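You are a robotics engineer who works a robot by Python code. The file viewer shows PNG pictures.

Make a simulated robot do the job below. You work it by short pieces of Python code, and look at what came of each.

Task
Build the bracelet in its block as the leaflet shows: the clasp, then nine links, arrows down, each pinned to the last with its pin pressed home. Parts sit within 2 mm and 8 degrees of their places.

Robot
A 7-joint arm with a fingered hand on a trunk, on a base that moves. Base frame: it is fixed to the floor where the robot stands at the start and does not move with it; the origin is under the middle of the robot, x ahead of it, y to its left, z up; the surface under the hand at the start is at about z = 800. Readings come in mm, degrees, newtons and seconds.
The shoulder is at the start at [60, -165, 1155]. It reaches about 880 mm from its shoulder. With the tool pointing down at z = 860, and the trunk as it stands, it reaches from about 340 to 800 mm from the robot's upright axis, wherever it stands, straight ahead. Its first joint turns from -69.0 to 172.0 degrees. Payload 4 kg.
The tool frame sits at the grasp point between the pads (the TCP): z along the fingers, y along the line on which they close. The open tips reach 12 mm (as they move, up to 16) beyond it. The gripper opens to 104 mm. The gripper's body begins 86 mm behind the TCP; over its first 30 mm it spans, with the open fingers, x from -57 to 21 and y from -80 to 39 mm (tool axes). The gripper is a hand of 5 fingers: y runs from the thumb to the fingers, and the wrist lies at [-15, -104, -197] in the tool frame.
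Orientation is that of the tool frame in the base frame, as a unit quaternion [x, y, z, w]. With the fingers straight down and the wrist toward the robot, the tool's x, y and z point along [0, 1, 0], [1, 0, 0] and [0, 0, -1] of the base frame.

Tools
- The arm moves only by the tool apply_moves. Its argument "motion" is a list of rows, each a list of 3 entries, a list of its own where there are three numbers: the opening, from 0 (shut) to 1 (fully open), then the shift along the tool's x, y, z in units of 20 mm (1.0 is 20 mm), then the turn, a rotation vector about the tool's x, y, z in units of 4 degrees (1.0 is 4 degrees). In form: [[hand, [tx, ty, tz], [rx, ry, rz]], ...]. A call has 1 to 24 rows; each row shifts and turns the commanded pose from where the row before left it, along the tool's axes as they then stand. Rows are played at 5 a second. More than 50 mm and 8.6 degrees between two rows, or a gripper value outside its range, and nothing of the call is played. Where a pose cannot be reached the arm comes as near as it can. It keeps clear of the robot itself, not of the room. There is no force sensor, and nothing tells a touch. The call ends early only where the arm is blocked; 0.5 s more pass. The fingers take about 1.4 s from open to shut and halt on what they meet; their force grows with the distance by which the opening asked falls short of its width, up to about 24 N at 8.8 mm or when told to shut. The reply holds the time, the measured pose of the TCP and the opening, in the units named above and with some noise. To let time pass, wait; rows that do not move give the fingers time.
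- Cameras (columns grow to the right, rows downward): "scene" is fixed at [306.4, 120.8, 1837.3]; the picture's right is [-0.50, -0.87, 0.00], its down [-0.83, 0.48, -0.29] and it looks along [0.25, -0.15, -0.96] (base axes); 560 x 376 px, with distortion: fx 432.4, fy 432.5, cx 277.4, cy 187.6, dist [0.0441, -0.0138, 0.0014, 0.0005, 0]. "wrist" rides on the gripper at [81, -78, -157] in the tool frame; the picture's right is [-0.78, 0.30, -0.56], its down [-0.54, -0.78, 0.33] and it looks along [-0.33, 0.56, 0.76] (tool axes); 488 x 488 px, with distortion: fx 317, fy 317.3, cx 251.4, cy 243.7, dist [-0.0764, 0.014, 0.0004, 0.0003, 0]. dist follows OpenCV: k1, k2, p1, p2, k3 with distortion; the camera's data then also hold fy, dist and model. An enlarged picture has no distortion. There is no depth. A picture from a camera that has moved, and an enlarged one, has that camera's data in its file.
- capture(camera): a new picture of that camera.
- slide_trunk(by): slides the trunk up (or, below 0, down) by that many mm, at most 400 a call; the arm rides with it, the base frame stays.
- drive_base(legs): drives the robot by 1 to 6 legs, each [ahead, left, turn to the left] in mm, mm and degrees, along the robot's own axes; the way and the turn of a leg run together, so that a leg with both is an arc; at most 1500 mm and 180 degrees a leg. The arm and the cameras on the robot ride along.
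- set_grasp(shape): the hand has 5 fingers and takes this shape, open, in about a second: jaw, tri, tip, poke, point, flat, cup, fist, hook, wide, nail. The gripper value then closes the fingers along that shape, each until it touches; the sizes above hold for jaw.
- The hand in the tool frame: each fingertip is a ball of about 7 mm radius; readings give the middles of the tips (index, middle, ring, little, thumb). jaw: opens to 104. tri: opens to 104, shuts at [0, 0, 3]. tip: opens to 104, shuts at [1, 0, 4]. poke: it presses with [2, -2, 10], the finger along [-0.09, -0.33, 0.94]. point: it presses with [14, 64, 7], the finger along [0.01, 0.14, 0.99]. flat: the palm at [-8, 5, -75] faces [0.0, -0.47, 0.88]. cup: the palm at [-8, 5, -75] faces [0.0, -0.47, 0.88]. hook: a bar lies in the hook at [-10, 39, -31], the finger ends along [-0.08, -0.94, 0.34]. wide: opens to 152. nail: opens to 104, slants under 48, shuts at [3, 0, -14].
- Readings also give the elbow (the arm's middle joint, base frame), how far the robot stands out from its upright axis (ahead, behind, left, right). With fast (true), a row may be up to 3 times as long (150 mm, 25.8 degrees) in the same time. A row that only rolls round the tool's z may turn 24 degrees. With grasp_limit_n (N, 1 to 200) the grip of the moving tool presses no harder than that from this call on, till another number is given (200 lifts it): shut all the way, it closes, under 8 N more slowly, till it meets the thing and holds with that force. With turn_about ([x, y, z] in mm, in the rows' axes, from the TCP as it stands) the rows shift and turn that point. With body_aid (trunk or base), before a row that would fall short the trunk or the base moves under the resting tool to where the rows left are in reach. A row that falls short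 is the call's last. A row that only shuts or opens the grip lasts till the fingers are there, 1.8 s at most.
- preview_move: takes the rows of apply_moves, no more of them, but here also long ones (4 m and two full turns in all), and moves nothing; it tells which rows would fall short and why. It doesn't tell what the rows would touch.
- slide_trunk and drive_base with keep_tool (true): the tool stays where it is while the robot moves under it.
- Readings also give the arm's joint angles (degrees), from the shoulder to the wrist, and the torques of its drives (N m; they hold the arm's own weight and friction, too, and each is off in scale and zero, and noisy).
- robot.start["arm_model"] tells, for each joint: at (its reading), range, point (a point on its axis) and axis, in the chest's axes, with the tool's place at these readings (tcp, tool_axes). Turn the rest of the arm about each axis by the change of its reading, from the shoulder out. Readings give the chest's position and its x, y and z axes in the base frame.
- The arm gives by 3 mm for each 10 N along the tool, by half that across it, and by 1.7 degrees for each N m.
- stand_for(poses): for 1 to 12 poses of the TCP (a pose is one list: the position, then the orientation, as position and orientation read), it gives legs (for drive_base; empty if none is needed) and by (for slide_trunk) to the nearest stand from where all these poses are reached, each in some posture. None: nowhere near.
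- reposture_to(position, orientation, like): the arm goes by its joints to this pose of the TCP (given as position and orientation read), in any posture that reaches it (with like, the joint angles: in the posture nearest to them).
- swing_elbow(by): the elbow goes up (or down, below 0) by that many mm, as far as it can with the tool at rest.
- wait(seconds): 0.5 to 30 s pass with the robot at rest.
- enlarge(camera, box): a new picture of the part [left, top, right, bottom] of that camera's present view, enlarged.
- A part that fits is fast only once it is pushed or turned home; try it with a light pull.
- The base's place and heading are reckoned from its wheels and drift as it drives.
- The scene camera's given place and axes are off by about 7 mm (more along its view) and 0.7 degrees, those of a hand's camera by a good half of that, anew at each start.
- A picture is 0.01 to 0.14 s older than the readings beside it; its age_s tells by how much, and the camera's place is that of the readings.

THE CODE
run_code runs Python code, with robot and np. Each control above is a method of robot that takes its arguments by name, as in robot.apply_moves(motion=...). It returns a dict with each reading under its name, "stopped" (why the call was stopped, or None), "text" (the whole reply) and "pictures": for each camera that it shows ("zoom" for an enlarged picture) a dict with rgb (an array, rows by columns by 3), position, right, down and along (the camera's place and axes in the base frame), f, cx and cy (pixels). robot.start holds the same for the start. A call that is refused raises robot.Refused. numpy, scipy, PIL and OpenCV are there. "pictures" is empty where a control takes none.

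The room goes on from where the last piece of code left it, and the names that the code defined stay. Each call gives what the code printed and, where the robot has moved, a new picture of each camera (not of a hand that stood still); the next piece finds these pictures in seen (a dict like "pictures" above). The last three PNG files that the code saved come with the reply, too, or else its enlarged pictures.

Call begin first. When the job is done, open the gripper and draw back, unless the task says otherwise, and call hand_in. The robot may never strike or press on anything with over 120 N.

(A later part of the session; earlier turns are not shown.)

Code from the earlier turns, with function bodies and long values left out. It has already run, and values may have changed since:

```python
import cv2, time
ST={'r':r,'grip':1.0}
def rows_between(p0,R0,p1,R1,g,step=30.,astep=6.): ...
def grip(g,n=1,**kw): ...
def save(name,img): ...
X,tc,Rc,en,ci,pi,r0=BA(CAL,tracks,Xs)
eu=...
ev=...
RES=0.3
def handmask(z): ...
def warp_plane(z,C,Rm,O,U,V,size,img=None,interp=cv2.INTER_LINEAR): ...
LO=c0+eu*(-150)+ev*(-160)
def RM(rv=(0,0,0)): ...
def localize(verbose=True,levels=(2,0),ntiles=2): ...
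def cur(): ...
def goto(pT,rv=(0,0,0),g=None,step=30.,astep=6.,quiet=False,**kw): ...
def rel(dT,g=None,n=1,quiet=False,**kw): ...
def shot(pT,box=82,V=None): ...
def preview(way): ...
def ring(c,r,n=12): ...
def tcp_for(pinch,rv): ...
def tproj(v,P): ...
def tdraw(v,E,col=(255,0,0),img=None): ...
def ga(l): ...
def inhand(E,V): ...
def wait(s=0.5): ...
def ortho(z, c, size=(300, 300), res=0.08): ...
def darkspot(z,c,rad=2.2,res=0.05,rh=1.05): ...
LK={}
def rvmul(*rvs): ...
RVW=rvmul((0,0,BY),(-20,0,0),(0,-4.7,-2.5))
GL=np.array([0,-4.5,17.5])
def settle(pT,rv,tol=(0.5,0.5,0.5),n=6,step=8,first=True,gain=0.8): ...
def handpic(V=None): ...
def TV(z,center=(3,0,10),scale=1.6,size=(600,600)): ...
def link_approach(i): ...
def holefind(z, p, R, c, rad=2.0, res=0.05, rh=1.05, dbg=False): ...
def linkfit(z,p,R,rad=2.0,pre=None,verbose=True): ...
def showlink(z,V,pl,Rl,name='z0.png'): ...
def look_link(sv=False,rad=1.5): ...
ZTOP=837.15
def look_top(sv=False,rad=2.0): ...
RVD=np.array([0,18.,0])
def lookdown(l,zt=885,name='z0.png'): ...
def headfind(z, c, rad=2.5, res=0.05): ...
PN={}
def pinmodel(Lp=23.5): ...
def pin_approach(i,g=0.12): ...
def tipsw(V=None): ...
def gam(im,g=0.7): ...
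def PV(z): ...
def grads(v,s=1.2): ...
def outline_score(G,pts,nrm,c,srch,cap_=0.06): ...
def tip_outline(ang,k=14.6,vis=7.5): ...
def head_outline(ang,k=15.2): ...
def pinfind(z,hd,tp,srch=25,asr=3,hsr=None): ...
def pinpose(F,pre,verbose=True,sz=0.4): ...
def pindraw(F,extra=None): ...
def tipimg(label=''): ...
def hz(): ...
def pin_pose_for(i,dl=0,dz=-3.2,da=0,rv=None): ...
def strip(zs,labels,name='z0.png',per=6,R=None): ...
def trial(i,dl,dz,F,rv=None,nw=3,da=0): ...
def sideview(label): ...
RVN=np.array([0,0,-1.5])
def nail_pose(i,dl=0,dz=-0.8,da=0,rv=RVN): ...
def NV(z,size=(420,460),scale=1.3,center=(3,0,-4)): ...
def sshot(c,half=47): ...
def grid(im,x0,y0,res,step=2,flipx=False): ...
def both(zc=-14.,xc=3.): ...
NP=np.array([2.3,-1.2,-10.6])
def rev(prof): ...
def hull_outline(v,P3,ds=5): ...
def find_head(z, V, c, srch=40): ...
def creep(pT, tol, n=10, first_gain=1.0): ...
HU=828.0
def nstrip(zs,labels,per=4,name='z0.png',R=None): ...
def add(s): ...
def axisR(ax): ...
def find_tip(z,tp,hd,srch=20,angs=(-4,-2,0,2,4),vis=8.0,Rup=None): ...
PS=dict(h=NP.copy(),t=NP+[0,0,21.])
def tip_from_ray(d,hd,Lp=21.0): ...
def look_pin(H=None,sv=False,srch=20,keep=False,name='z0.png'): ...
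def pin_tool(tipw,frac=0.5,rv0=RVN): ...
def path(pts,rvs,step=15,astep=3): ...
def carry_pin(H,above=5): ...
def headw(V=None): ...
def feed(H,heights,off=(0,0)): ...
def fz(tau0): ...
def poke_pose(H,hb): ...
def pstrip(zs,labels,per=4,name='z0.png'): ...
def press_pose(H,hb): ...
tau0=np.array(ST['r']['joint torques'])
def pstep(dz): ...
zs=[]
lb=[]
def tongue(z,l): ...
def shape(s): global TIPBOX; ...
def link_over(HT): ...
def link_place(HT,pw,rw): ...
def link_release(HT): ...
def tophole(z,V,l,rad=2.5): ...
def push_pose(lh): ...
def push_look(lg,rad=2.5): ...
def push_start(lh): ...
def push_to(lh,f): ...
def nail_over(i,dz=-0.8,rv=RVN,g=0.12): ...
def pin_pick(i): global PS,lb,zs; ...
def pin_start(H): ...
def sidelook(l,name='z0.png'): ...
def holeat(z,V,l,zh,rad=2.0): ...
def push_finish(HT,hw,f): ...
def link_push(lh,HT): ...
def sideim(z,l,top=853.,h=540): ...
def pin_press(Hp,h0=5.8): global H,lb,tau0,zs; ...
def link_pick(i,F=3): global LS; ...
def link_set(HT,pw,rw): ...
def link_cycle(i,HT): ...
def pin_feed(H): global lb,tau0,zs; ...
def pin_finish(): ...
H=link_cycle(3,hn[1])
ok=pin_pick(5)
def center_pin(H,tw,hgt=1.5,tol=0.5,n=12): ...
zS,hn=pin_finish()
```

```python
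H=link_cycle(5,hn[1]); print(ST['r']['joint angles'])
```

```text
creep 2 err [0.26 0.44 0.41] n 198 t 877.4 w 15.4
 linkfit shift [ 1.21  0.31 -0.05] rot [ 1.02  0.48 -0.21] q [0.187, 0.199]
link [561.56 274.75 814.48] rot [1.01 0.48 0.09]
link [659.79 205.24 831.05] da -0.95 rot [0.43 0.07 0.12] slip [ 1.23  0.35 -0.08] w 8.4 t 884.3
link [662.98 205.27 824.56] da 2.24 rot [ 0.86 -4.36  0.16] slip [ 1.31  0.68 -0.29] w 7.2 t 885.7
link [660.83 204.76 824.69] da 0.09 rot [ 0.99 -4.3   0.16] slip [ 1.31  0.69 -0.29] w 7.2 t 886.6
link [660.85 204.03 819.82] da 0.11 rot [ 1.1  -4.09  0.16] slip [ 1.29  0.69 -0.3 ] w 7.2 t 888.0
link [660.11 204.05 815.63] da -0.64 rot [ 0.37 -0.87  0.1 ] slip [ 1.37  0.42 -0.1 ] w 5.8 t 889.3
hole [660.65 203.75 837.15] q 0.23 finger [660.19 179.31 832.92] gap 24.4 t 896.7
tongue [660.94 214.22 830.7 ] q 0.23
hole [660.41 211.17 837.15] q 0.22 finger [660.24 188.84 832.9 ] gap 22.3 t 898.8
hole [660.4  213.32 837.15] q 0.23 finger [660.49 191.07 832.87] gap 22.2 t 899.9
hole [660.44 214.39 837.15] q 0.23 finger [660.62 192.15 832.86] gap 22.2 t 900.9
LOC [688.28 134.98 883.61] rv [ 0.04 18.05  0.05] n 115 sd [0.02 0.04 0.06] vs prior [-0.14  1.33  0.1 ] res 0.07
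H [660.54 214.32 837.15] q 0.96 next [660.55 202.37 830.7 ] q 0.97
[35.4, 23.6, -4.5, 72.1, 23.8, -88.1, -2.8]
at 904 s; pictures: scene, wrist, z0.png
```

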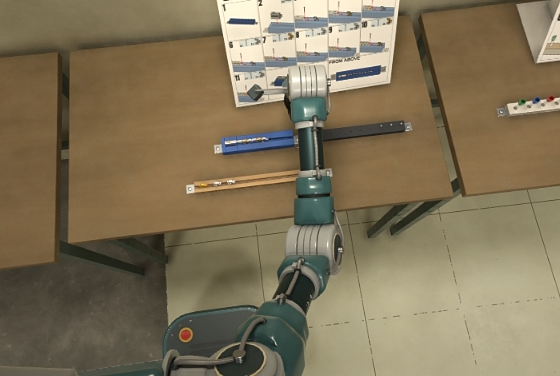

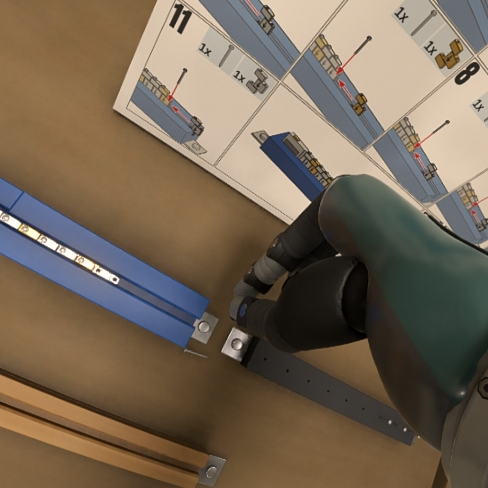

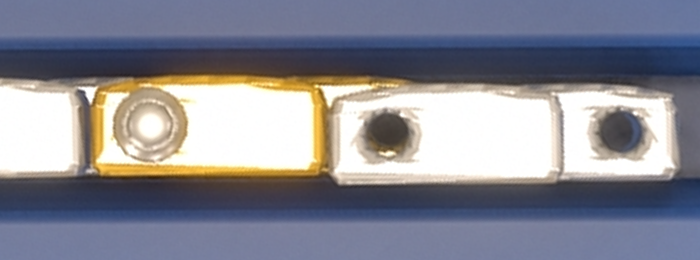

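```python
ok=pin_pick(6); print(ST['V']['sd'],ST['r']['joint angles'])
if ok: print(pin_start(H))
```

```text
head off [0.03 0.14 0.  ] q 0.90
creep 5 err [-0.33 -0.39  0.11] n 67 t 917.3 w 13.4
   shut t919.1 w0.0 [4.3, 3.9, -14.3] [2.4, -9.8, -16.2]
   up5 t921.3 w0.0 [4.5, 3.3, -13.7] [2.2, -8.9, -14.5]
   up12 t922.9 w0.0 [4.5, 3.3, -13.7] [2.2, -8.9, -14.5]
tip [-1.05  0.87  4.33] lean [-3.02  1.93] tool [ 2.9  -2.31 10.36] q 0.90 ang 4 w 0.0 t 922.9
[0.05 0.08 0.13] [29.4, 37.4, 12.9, 49.4, 44.7, -58.7, -35.8]
tip [0.01 0.32 4.9 ] lean [-3.4   0.67] tool [ 2.86 -2.93 10.32] q 0.90 ang 4 w 0.0 t 929.8
tip [-0.09 -0.51  2.07] lean [-3.37  0.39] tool [ 2.76 -2.92 10.32] q 0.83 ang 4 w 0.0 t 930.8
tip [ 0.38 -0.48  1.36] lean [-2.19 -0.05] tool [ 2.61 -2.48 10.36] q 0.75 ang 2 w 0.0 t 931.7
tip [-1.02  0.29  1.6 ] lean [-3.44  0.96] tool [ 2.96 -2.95 10.32] q 0.88 ang 2 w 0.0 t 932.8
tip [-0.02  0.42  0.9 ] lean [-3.71  0.99] tool [ 2.98 -3.05 10.31] q 0.83 ang 4 w 0.0 t 933.8
tip [ 2.22 -1.22 -2.1 ] lean [-0.34 -1.95] tool [ 1.93 -1.78 10.39] q 0.76 ang 4 w 0.0 t 935.0
True
at 935 s; pictures: scene, wrist, z0.png
```

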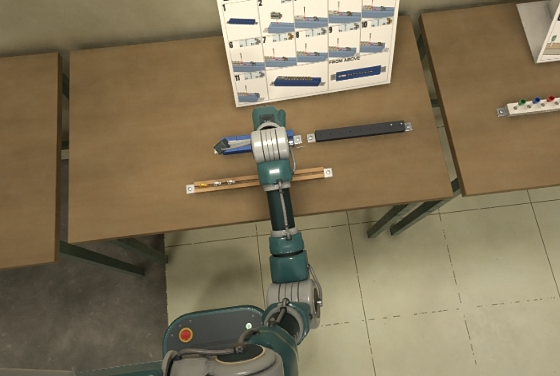

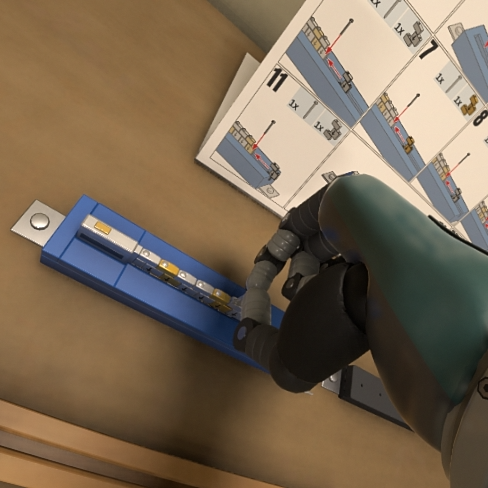

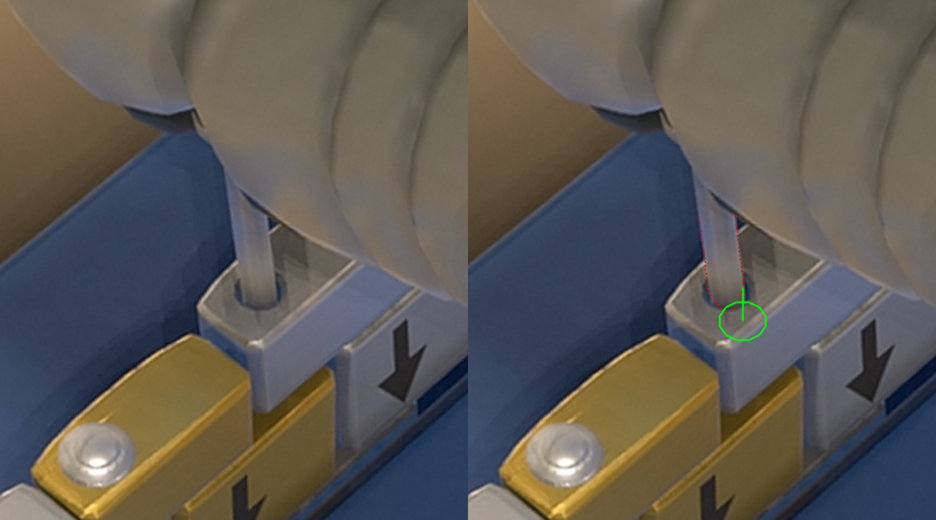

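```python
rel((-1.8,1.0,-0.5),n=2,quiet=True); wait(0.5); tw,lean=look_pin(H,True,keep=True); print(headw()-H)
```

```text
tip [-0.12 -0.54 -2.71] lean [-0.46 -2.07] tool [ 1.89 -1.83 10.39] q 0.66 ang 4 w 0.0 t 936.1
[ 0.05  0.22 18.27]
at 936 s; pictures: scene, wrist, z0.png
```

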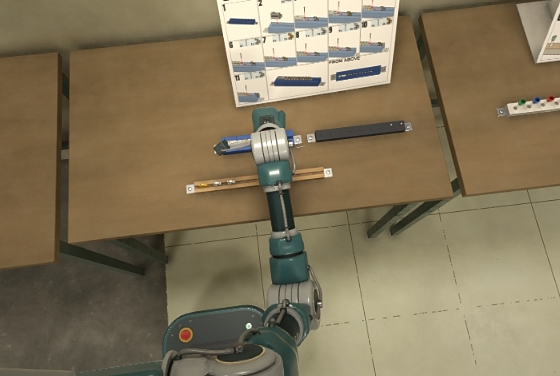

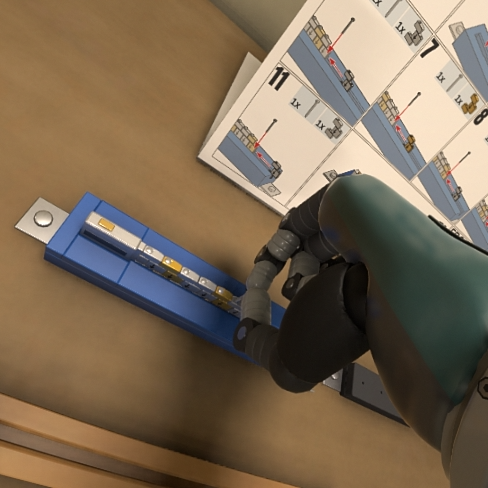

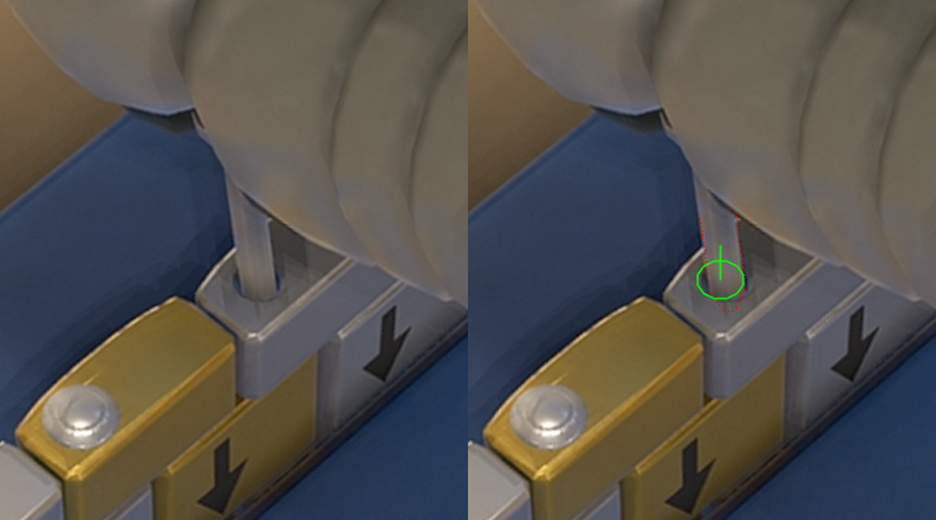

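```python
zS,hn=pin_finish()
```

```text
(0.1 0.5 h16.2 F2) (0.3 0.1 h12.1 F3) (0.4 -0.5 h8.7 F4) (0.1 -0.4 h7.4 F6)
head [-0.33  0.76  6.2 ] on axis [0.22 0.21 5.22] q 0.86
creep 1 err [ 0.29 -0.01 -0.35] n 134 t 949.2 w 0.0
(0.2 -0.8 h8.2 F-0) (0.6 -0.3 h6.6 F3) (0.8 -0.2 h5.1 F6) (0.4 -0.3 h1.8 F5) (0.6 -0.3 h-0.1 F5) (0.4 -0.2 h-0.8 F8) (0.5 -0.2 h-1.2 F9)
next tongue [660.75 203.07 830.7 ] q 1.15
at 962 s; pictures: scene, wrist, z1.png, z0.png
```

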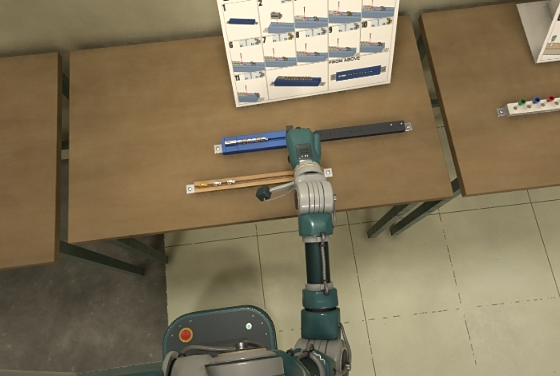

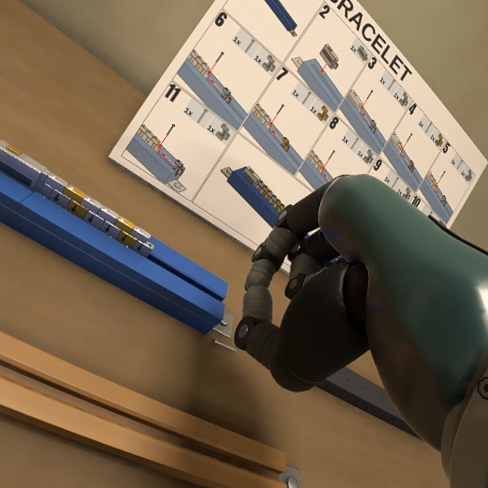

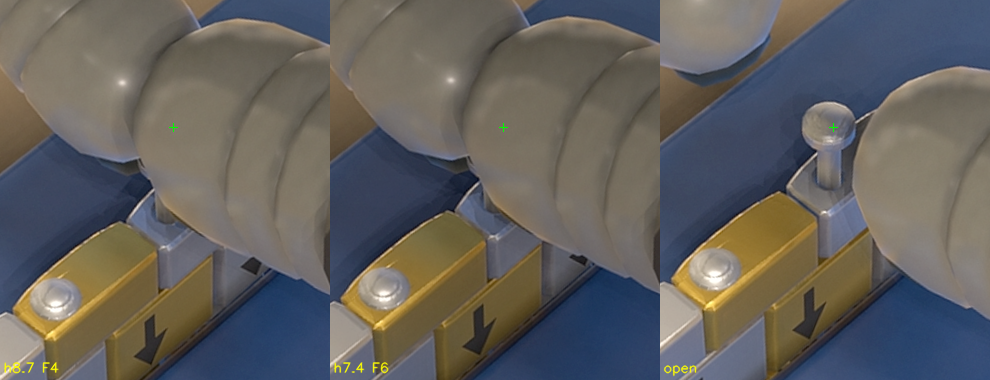

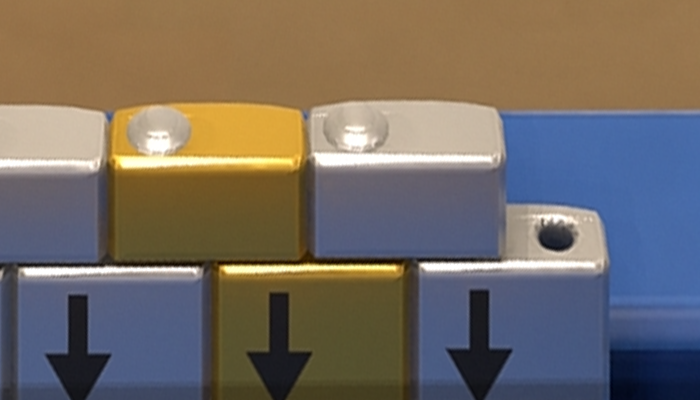

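```python
def find_dome(z,l,rad=2.0):
    # ring fit of a pressed pin's head seen from above
    res=0.04; n=int((rad+3)*2/res)|1; c=np.array([ga(l),l,ZTOP+0.2]); im=ortho(z,c,(n,n),res)
    g=np.log(cv2.GaussianBlur(im.astype(np.float32),(0,0),2)+12); G=(cv2.Sobel(g,cv2.CV_32F,1,0)/8,cv2.Sobel(g,cv2.CV_32F,0,1)/8)
    t=np.linspace(0,2*np.pi,40,endpoint=False); nr=np.c_[np.cos(t),np.sin(t)]; sr=int(rad/res)
    s=outline_score(G,nr*1.92/res,nr,((n-1)/2,(n-1)/2),sr,0.02); j=np.unravel_index(s.argmax(),s.shape)
    return c+[-(j[0]-sr)*res,-(j[1]-sr)*res,0],float(s.max())
NOM=[273.3-12*k for k in range(10)]
def survey(n,name='z0.png'):
    out=[]; ims=[]
    groups=[list(range(a,min(a+3,n))) for a in range(0,n,3)]
    for g in groups:
        lc=np.mean([NOM[k] for k in g]); pT=np.array([ga(lc),lc,0])-RM(RVD)@tc; pT[2]=888
        goto(pT,RVD,quiet=True); wait(0.5); V=localize(verbose=False); z=shot((ga(lc),lc,837),box=90)
        for k in g:
            c,q=find_dome(z,NOM[k]+0.5); out.append(c); print(k+1,'dl %.2f da %.2f q %.2f'%(c[1]-NOM[k],c[0]-ga(c[1]),q),end=' | ')
        ims.append(ortho(z,(ga(lc),lc-2,ZTOP),(800,170),0.06))
    print(); save(name,np.vstack(ims)); return out
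pos=survey(6)
```

```text
1 dl 1.14 da 0.16 q 0.98 | 2 dl 1.34 da 0.12 q 0.97 | 3 dl 1.46 da -0.07 q 0.98 | 4 dl 1.66 da 0.05 q 0.97 | 5 dl 1.62 da 0.09 q 0.96 | 6 dl 1.94 da 0.33 q 0.97 |
at 966 s; pictures: scene, wrist, z0.png
```

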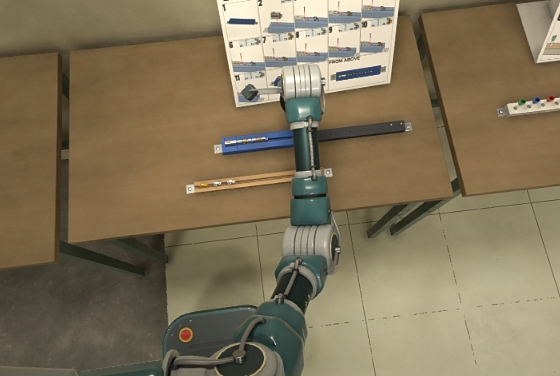

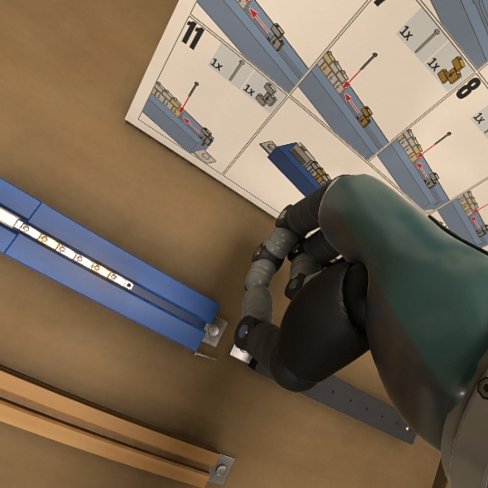

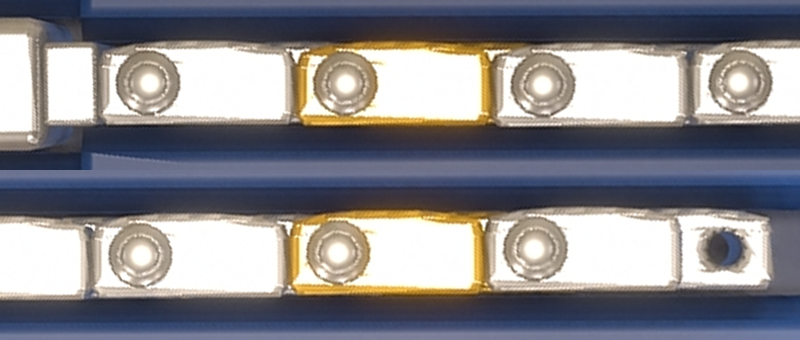

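```python
goto((660,-70,880),(0,0,0),quiet=True); wait(0.5); V=localize()
c=LO+eu*1110*RES+ev*868*RES
res=0.1; ims=[]
acc=np.zeros((330,1500,3),np.uint8)
for du in (-50,-15,20,50):
    z=shot(c+eu*du); w=warp_plane(z,z['C'],z['Rc'],c-eu*75-ev*16.5,eu*res,ev*res,(1500,330),interp=cv2.INTER_CUBIC)
    m=warp_plane(z,z['C'],z['Rc'],c-eu*75-ev*16.5,eu*res,ev*res,(1500,330),handmask(z))>250; acc[m]=w[m]
for x in range(0,1500,100): cv2.line(acc,(x,318),(x,329),(255,0,0),1); cv2.putText(acc,str(x),(x+2,327),0,0.35,(255,0,0),1,cv2.LINE_AA)
save('z0.png',acc); TOPV=acc
```

```text
LOC [662.51 -69.66 877.7 ] rv [0.09 0.09 0.28] n 149 sd [0.04 0.07 0.11] vs prior [ 0.26  1.56 -0.37] res 0.06
at 969 s; pictures: scene, wrist, z0.png
```

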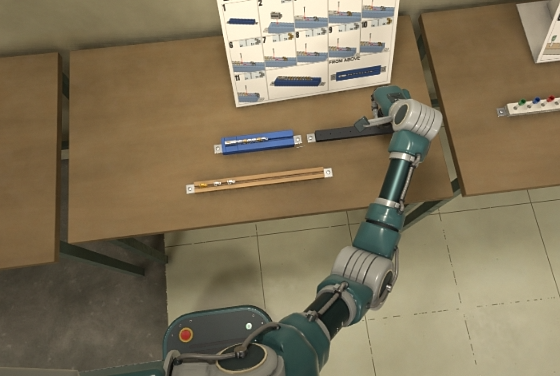

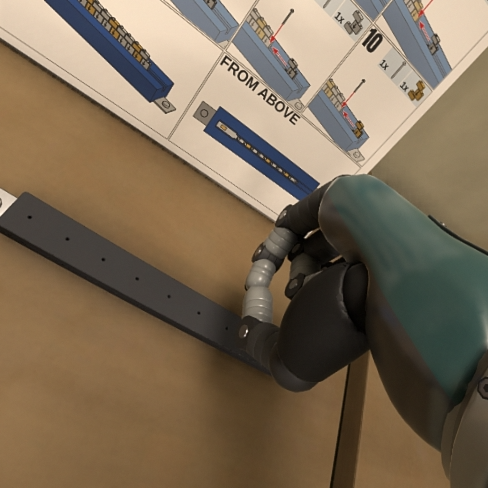

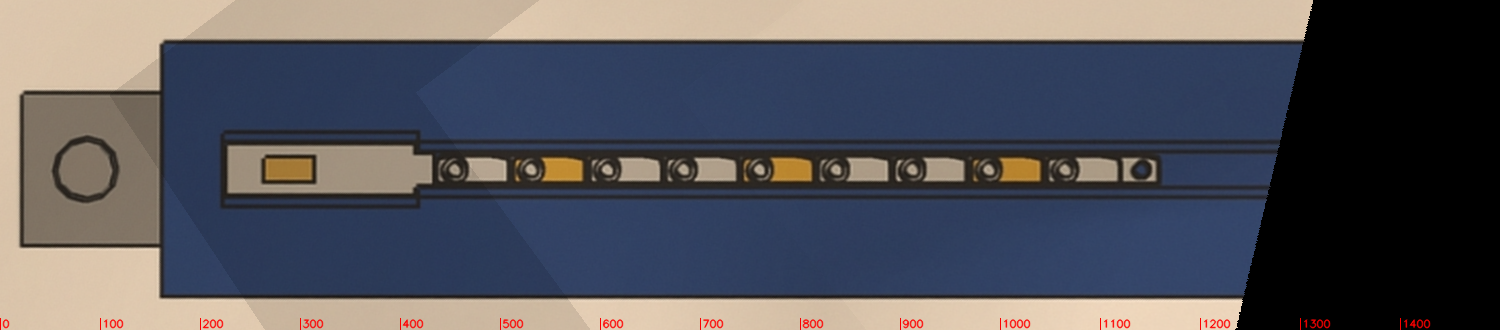

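```python
NOM=[273.5-12*k for k in range(10)]
def pull(k,lnow,target):
    # pinch link k (0-based) whose pin is at lnow, and draw it to target
    shape('tip'); grip(0.16,grasp_limit_n=6)
    o=np.array([ga(lnow),lnow,815.15]); tg=tcp_for(o+GL+[0,-1,-0.3],RVW)
    goto(tg+[0,0,42],RVW,quiet=True); goto(tg+[0,0,14],RVW,step=15,quiet=True); wait(0.5); localize(verbose=False)
    goto(tg,RVW,step=7,quiet=True); wait(0.5); V=creep(tg,(0.6,0.8,0.7),n=5)
    grip(0.10); grip(0.0,grasp_limit_n=3); wait(0.5); V=localize(verbose=False); p0=V['p'].copy(); zs=[handpic(V)]
    for it in range(5):
        e=(target-lnow)-(V['p'][1]-p0[1])
        if abs(e)<0.35: break
        rel((0.5*(p0[0]-V['p'][0]),e*0.8,0.5*(p0[2]-V['p'][2])),n=2,quiet=True); wait(0.5); V=localize(verbose=False); print('moved',V['p']-p0)
    zs.append(handpic(V)); save('z1.png',np.hstack([TV(z,size=(450,450),scale=1.2)['rgb'] for z in zs]))
    grip(0.15,grasp_limit_n=6); rel((0,0,30),n=3,quiet=True)
pull(5,pos[5][1],NOM[5]-0.3); pos=survey(6)
```

```text
creep 0 err [0.24 0.08 0.63] n 174 t 977.0 w 14.4
moved [-0.15 -0.69 -0.41]
moved [-0.32 -1.51 -0.12]
moved [-0.3  -1.44 -0.11]
moved [ 0.55 -2.45  0.2 ]
moved [ 0.55 -2.42  0.19]
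1 dl 0.30 da 0.16 q 1.00 | 2 dl 0.10 da 0.12 q 0.97 | 3 dl -0.06 da 0.04 q 1.00 | 4 dl -0.30 da -0.00 q 0.99 | 5 dl -0.58 da 0.07 q 0.95 | 6 dl -0.34 da 0.04 q 0.97 |
at 990 s; pictures: scene, wrist, z1.png, z0.png
```

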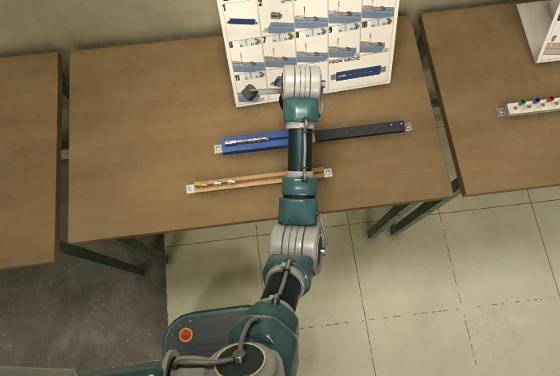

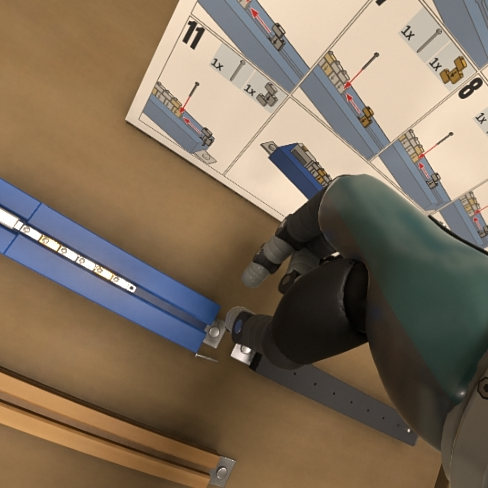

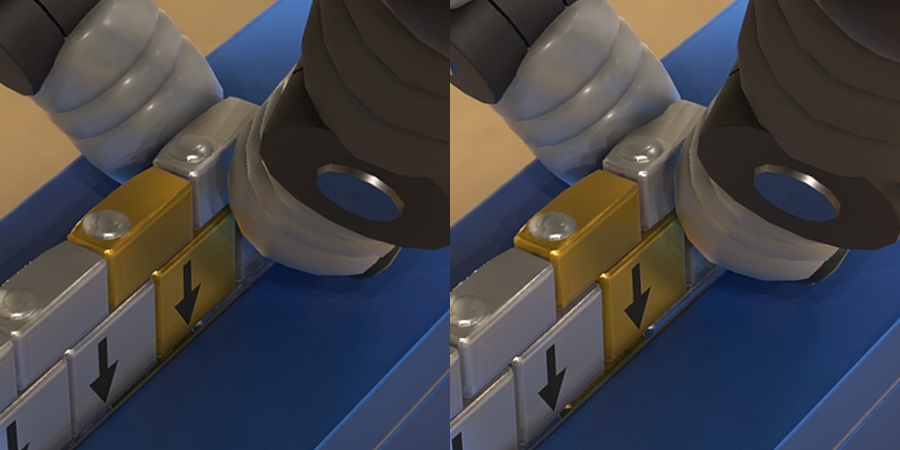

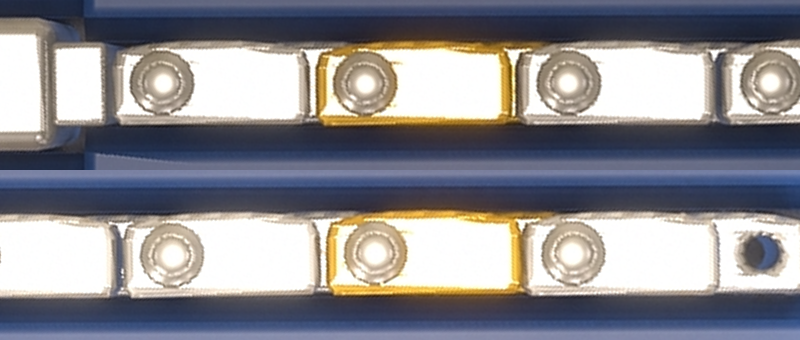

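```python
H=link_cycle(6,pos[5][1]-12.0); print(ST['r']['joint angles'])
```

```text
creep 0 err [ 0.28 -0.59 -0.3 ] n 156 t 998.2 w 17.8
 linkfit shift [-0.23  0.14 -0.12] rot [ 0.22 -0.31  0.04] q [0.209, 0.212]
link [559.64 310.11 814.84] rot [ 0.22 -0.29  0.33]
link [661.31 192.64 829.92] da 0.51 rot [-0.02 -0.1   0.36] slip [-0.26  0.18 -0.15] w 0.3 t 1005.1
link [661.1  190.62 825.89] da 0.29 rot [-0.06 -0.09  0.36] slip [-0.26  0.18 -0.15] w 0.3 t 1006.2
link [660.42 191.75 819.21] da -0.39 rot [ 0.26 -0.27  0.37] slip [-0.26  0.18 -0.15] w 0.3 t 1007.4
link [660.49 191.71 815.84] da -0.32 rot [-0.32 -0.27  0.37] slip [-0.29  0.03 -0.06] w 0.3 t 1008.6
hole [660.81 191.36 837.15] q 0.23 finger [660.77 166.28 833.03] gap 25.1 t 1015.4
tongue [660.76 201.01 830.7 ] q 0.23
hole [659.88 196.26 837.15] q 0.24 finger [660.07 175.09 832.99] gap 21.2 t 1017.4
hole [660.17 199.41 837.15] q 0.23 finger [660.45 178.23 832.89] gap 21.2 t 1018.7
hole [660.46 200.87 837.15] q 0.23 finger [660.8  179.74 832.91] gap 21.1 t 1019.6
LOC [687.05 124.73 884.84] rv [-0.09 17.99  0.17] n 137 sd [0.01 0.03 0.05] vs prior [ 0.74  1.1  -0.24] res 0.05
H [660.51 200.86 837.15] q 1.04 next [660.52 188.86 830.7 ] q 0.96
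[35.8, 27.4, -8.4, 71.7, 28.4, -86.6, -1.1]
at 1023 s; pictures: scene, wrist, z0.png
```

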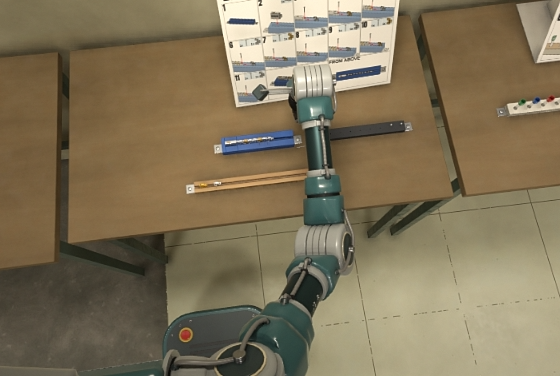

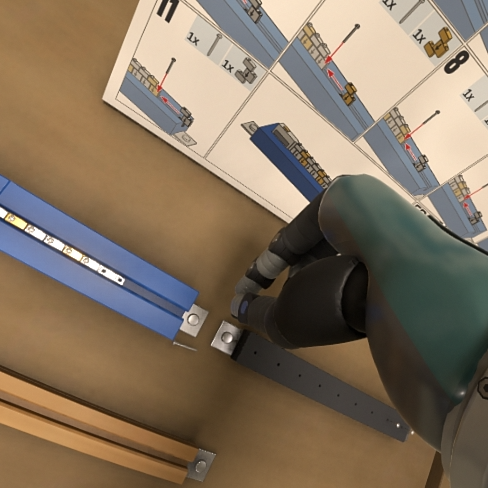

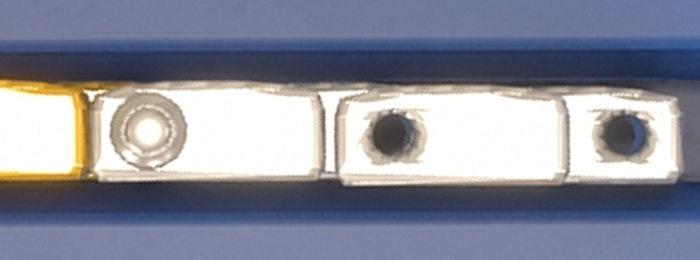

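```python
tg8=np.array([PN[8][0],PN[8][1],HU-1])-RM(RVN)@NP
preview([(tg8+[0,0,45],RVN),(tg8,RVN)])
ok=pin_pick(7); print(ST['V']['sd'],ST['r']['joint angles'])
if ok: print(pin_start(H))
```

```text
every row is in reach
fingertips at the last pose, as now bent (base frame): [[558.0, -398.0, 813.0], [546.0, -403.0, 870.0], [537.0, -417.0, 877.0], [532.0, -427.0, 883.0], [548.0, -394.0, 814.0]]
head off [0.1  0.42 0.  ] q 0.90
creep 3 err [-0.37  0.13 -0.24] n 35 t 1034.4 w 13.6
   shut t1036.2 w0.0 [3.6, 5.0, -13.5] [2.2, -10.1, -16.1]
   up5 t1037.7 w0.0 [4.4, 4.0, -14.0] [2.1, -9.1, -15.8]
   up12 t1039.3 w0.0 [4.4, 4.0, -14.0] [2.1, -9.1, -15.8]
tip [-0.56 -0.33  3.62] lean [-0.05 -2.59] tool [ 1.38 -1.21 10.38] q 0.99 ang 0 w 0.0 t 1039.3
[0.07 0.13 0.16] [33.2, 40.6, 8.9, 41.4, 49.7, -55.9, -40.2]
tip [ 0.47 -1.53  5.88] lean [-0.42 -4.63] tool [ 0.04 -1.26 10.28] q 0.80 ang 4 w 0.0 t 1046.2
tip [0.36 0.14 2.74] lean [-0.25 -5.33] tool [-0.21 -1.19 10.25] q 0.69 ang 2 w 0.0 t 1047.3
tip [0.34 0.2  2.76] lean [-0.39 -5.18] tool [-0.16 -1.25 10.26] q 0.67 ang 0 w 0.0 t 1048.1
tip [0.42 0.27 1.93] lean [-0.24 -5.6 ] tool [-0.31 -1.19 10.24] q 0.65 ang 2 w 0.0 t 1049.0
tip [ 1.34 -0.42 -2.17] lean [ 1.33 -6.97] tool [-0.79 -0.6  10.16] q 0.52 ang 2 w 0.0 t 1050.4
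True
at 1050 s; pictures: scene, wrist, z0.png
```

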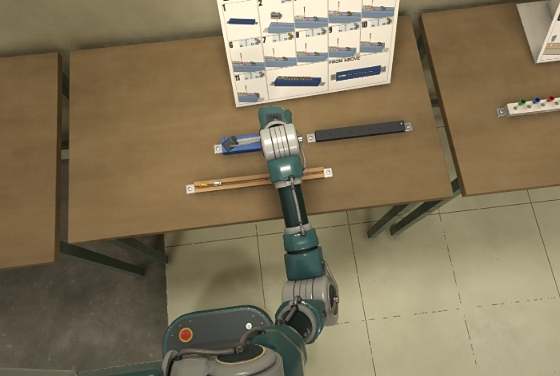

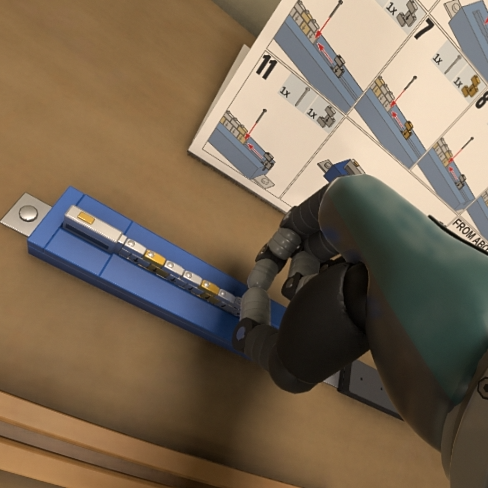

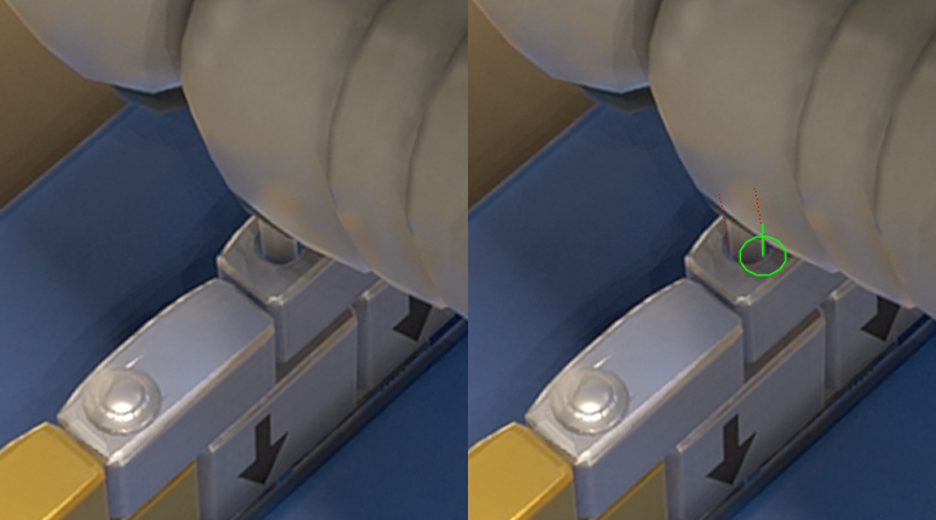

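```python
e=H+[0,0.8,17.0]-headw(); print(e); rel(e,n=2,quiet=True); wait(0.5); tw,lean=look_pin(H,True,keep=True); print(headw()-H)
```

```text
[-0.85 -1.33 -1.67]
tip [-0.13 -1.52 -3.7 ] lean [ 0.91 -6.51] tool [-0.64 -0.76 10.19] q 0.46 ang 4 w 0.0 t 1051.6
[-0.47  0.86 17.16]
at 1052 s; pictures: scene, wrist, z0.png
```

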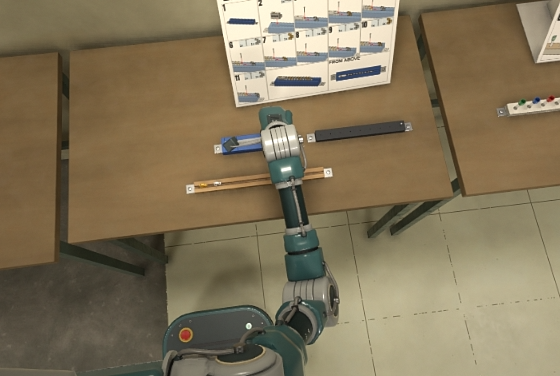

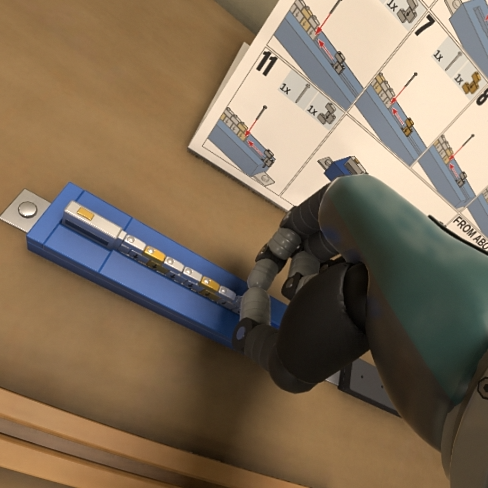

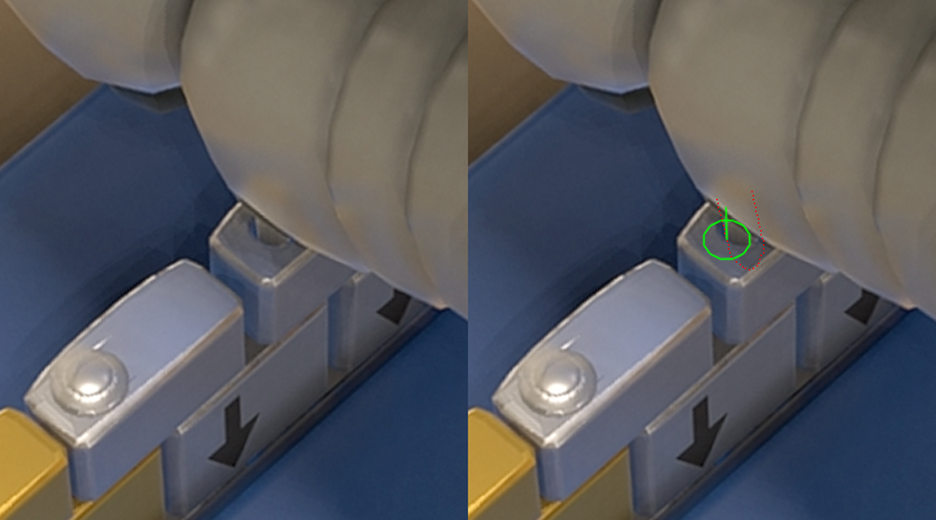

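```python
def pin_feed(H,way=((0,-0.1,15.5),(0,-0.1,11.5),(0,-0.1,8.0),(0,-0.1,5.5)),gain=0.6):
    global zs,lb,tau0
    zs=[];lb=[]; tau0=np.array(ST['r']['joint torques']); hist=[]
    for wp in way:
        e=H+wp-headw(); rel((e[0]*gain,e[1]*gain,max(e[2],-4.5)),n=max(1,int(abs(e[2])/1.7)),quiet=True); wait(0.5); V=localize(verbose=False)
        h=headw()-H; F=fz(tau0); zs.append(hz()); lb.append('h%.1f F%.0f'%(h[2],F)); hist.append('(%.1f %.1f h%.1f F%.0f)'%(*h,F))
        if h[2]-wp[2]>2.8 or F>7: print('resists'); break
    print(' '.join(hist))
    rel((0,0,1.0),quiet=True); wait(0.5); grip(0.12); wait(0.5); V=localize(verbose=False); z=handpic(V); zs.append(z); lb.append('open')
    h0=h[2]-1.2; hw,q=find_head(z,V,H+[0,0,h0]); d=hw-V['C']; s=((H-V['C'])[:2]@d[:2])/(d[:2]@d[:2]); ha=V['C']+s*d
    print('head',hw-H,'on axis',ha-H,'q %.2f'%q); nstrip(zs[-4:],lb[-4:],name='z1.png'); return ha,q
def pin_finish(**kw):
    hw,q=pin_feed(H,**kw)
    if q>0.6 and np.hypot(*(hw-H)[:2])<1.3 and 3<hw[2]-H[2]<13:
        pin_press(H+(hw-H)*[0.5,0.5,0],h0=max(5.8,hw[2]-H[2])); return sidelook(H[1])
    print('check pin'); return None,None
zS,hn=pin_finish(way=((0,1.8,16.3),(0,1.7,13.5),(0,1.2,10.5),(0,0.7,7.5),(0,0.5,5.5)),gain=0.8)
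```

```text
(-0.1 2.0 h16.7 F1) (-0.1 1.1 h14.3 F3) (-0.4 1.2 h10.5 F3) (0.2 1.5 h7.7 F4) (-0.1 0.5 h6.7 F6)
head [ 0.51 -0.66  5.54] on axis [-0.08 -0.09  6.68] q 0.88
creep 3 err [-0.54  0.01 -0.12] n 133 t 1068.2 w 0.0
(-0.3 0.4 h8.3 F-0) (0.2 -0.0 h7.0 F3) (0.2 0.4 h5.9 F6) (-0.1 0.0 h2.8 F5) (-0.2 -0.4 h0.1 F7) (-0.2 -0.1 h-0.6 F8) (0.4 0.1 h-1.0 F10)
next tongue [660.72 188.17 830.7 ] q 1.14
at 1081 s; pictures: scene, wrist, z1.png, z0.png
```

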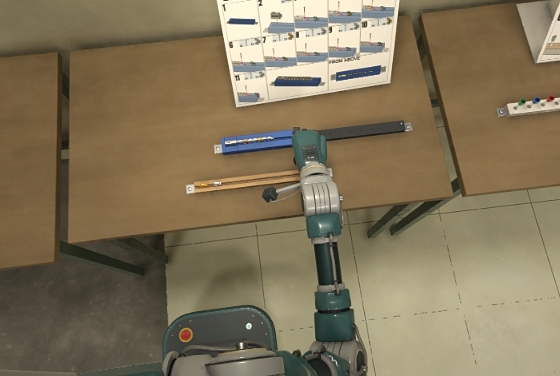

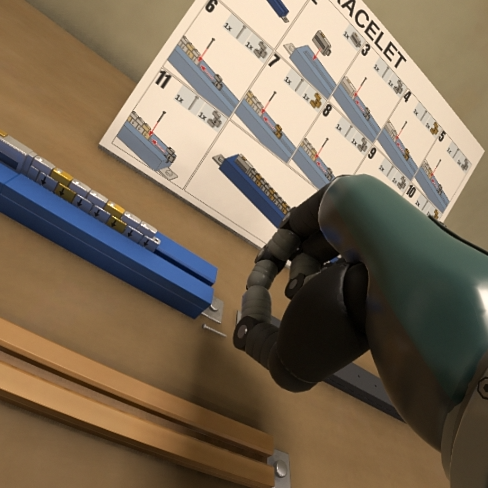

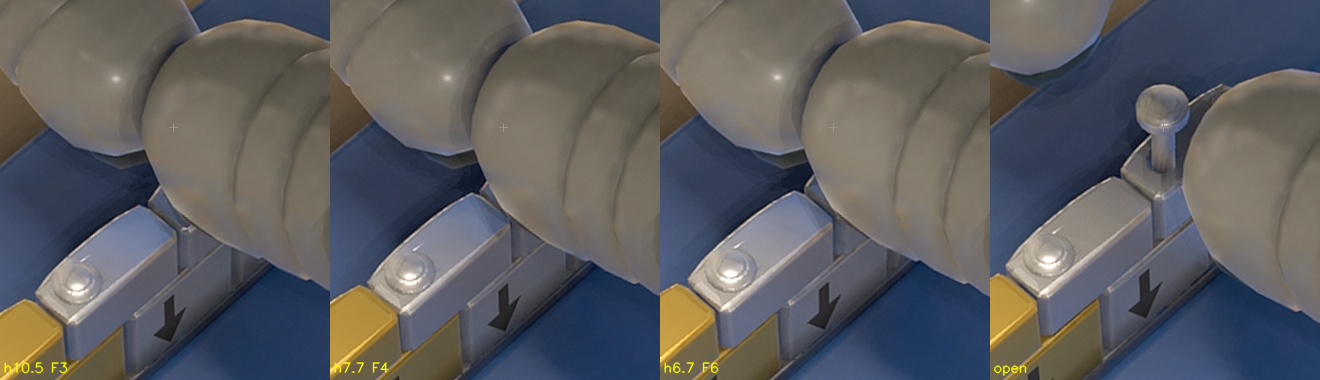

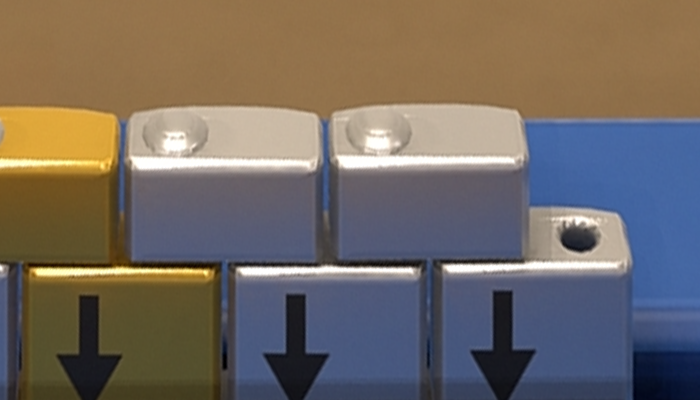

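```python
tg=tcp_for(LK[8]['h']-[0,0,22.1]+GL,RVW)
p0,R0=cur(); rows=rows_between(p0,R0,tg+[0,0,48],RM(RVW),0.0,200,30)+rows_between(tg+[0,0,48],RM(RVW),tg,RM(RVW),0.0,200,30)
txt=robot.preview_move(motion=rows)['text']; print(txt.split('\n')[0])
if txt.startswith('every row'):
    H=link_cycle(8,hn[1]); print(ST['r']['joint angles'])
```

```text
every row is in reach
creep 1 err [ 0.46  0.43 -0.19] n 79 t 1091.5 w 17.1
 linkfit shift [-0.17  0.45 -0.31] rot [0.95 0.77 0.02] q [0.208, 0.211]
link [559.36 379.51 814.18] rot [0.96 0.82 0.32]
link [661.74 178.19 830.21] da 0.86 rot [ 0.6  -2.57  0.5 ] slip [-0.75  0.74 -0.57] w 0.2 t 1099.6
link [661.05 179.04 826.83] da 0.17 rot [0.05 0.1  0.49] slip [-0.74  0.74 -0.57] w 0.2 t 1100.7
link [660.74 178.37 824.93] da -0.14 rot [-0.04  0.3   0.48] slip [-0.73  0.74 -0.57] w 0.2 t 1101.7
link [661.2  178.62 819.1 ] da 0.32 rot [-0.06  0.75  0.39] slip [-0.29  0.48 -0.35] w 1.9 t 1103.1
link [660.88 178.71 816.02] da 0.01 rot [-0.44 -0.46  0.4 ] slip [-0.15  0.5  -0.35] w 1.9 t 1104.1
hole [660.77 179.26 837.15] q 0.23 finger [659.35 153.17 832.69] gap 26.1 t 1111.3
tongue [660.98 188.17 830.7 ] q 0.23
hole [660.64 185.82 837.15] q 0.23 finger [660.99 163.68 832.63] gap 22.1 t 1113.4
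hole [660.58 187.87 837.15] q 0.22 finger [661.22 165.81 832.78] gap 22.1 t 1114.8
hole [660.58 187.87 837.15] q 0.22 finger [661.27 165.79 832.68] gap 22.1 t 1115.6
hole [660.58 187.87 837.15] q 0.22 finger [661.28 165.81 832.67] gap 22.1 t 1116.4
hole [660.62 188.87 837.15] q 0.22 finger [661.41 166.86 832.65] gap 22.0 t 1117.4
LOC [688.56 111.37 884.58] rv [ 0.1  17.83  0.08] n 141 sd [0.01 0.03 0.05] vs prior [0.04 1.04 0.31] res 0.04
H [660.73 188.77 837.15] q 0.94 next [661.04 176.82 830.7 ] q 0.99
[37.4, 33.1, -15.9, 70.0, 36.0, -82.9, 2.0]
at 1120 s; pictures: scene, wrist, z0.png
```

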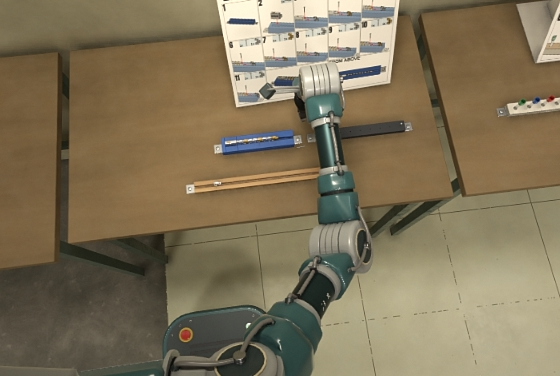

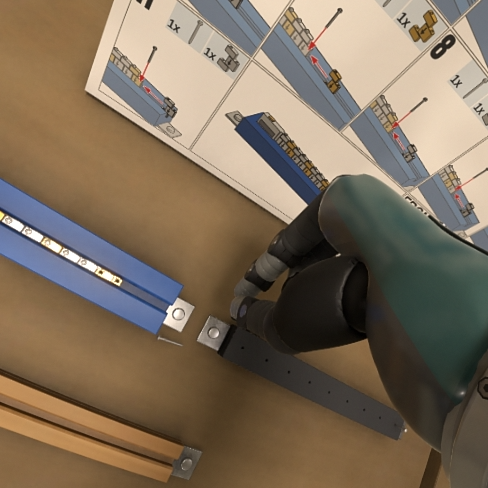

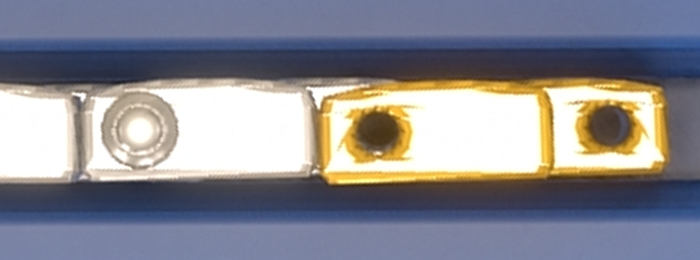

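```python
shape('nail'); grip(0.12,grasp_limit_n=3)
z=nail_over(8); V=ST['V']; print(V['sd'],V['n'],ST['r']['joint angles'])
v=NV(z,size=(460,460),scale=1.4); im=tdraw(v,inhand(ring([PN[8][0],PN[8][1],815.1],1.45)+ring([PN[8][0],PN[8][1],828.5],2.05),V),img=gam(v['rgb']).copy())
u=tproj(v,NP)[0]; cv2.drawMarker(im,(int(u[0]),int(u[1])),(0,255,0),0,8,1); save('z0.png',im)
```

```text
head off [0.11 0.74 0.  ] q 0.90
creep 1 err [-0.51 -0.1   0.29] n 28 t 1131.3 w 12.2
[0.09 0.14 0.17] 28 [43.0, 43.0, 1.2, 23.5, 58.7, -50.6, -51.7]
at 1131 s; pictures: scene, wrist, z0.png
```

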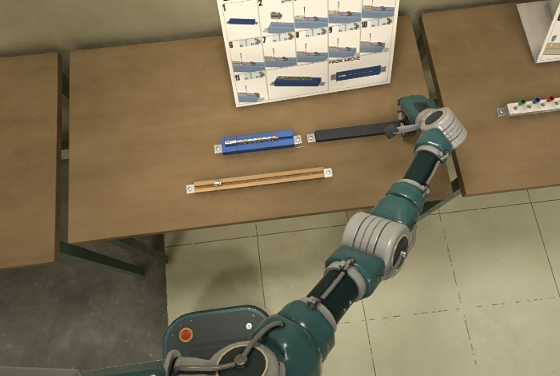

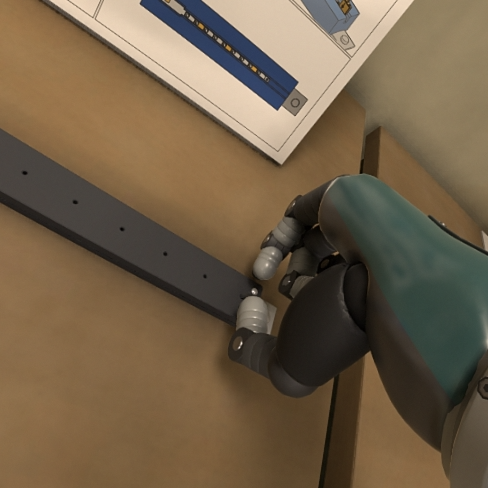

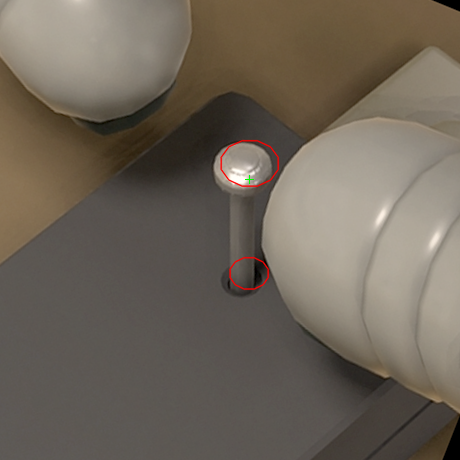

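```python
hw=ST['pre']['hw']; V=creep(hw+[0.1,-0.05,-0.95]-RM(RVN)@NP,(0.45,0.35,0.5),n=10)
def pin_lift(z,Hh):
    global zs,lb,PS
    zs=[z];lb=['open']; PS=dict(h=NP.copy(),t=NP+[0,0,21.])
    grip(0.0,grasp_limit_n=3); wait(0.5); add('shut')
    rel((0,0,5),n=3,quiet=True); wait(0.5); add('up5')
    rel((0,0,7.5),n=4,quiet=True); wait(0.5); add('up12')
    tw,lean=look_pin(Hh,False,srch=35); nstrip(zs,lb,name='z1.png')
    return PS['F']['q']>0.7 and np.abs(lean).max()<8
ok=pin_lift(handpic(V),np.array([hw[0],hw[1],815.1]))
if ok: print(pin_start(H))
```

```text
creep 9 err [ 0.23  0.74 -0.04] n 27 t 1140.1 w 12.2
   shut t1142.1 w0.0 [4.9, 4.4, -14.2] [2.4, -9.4, -14.9]
   up5 t1143.7 w0.0 [4.6, 3.4, -14.3] [1.7, -8.2, -14.6]
   up12 t1146.0 w0.0 [4.6, 3.4, -14.3] [2.1, -8.6, -14.9]
tip [ 1.39 -1.04  4.52] lean [ 0.96 -5.95] tool [ 0.11 -0.85 10.28] q 0.81 ang 4 w 0.0 t 1146.0
tip [-0.3  -2.92  5.89] lean [ 3.19 -5.8 ] tool [-0.98  0.17 10.1 ] q 0.58 ang 2 w 0.0 t 1153.4
tip [ 0.1  -0.33  1.39] lean [ 3.04 -5.66] tool [-0.93  0.12 10.11] q 0.64 ang 4 w 0.0 t 1154.4
tip [ 0.76 -0.01 -1.55] lean [ 4.15 -5.73] tool [-0.94  0.52 10.08] q 0.55 ang 4 w 0.0 t 1155.6
True
at 1156 s; pictures: scene, wrist, z1.png, z0.png
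```

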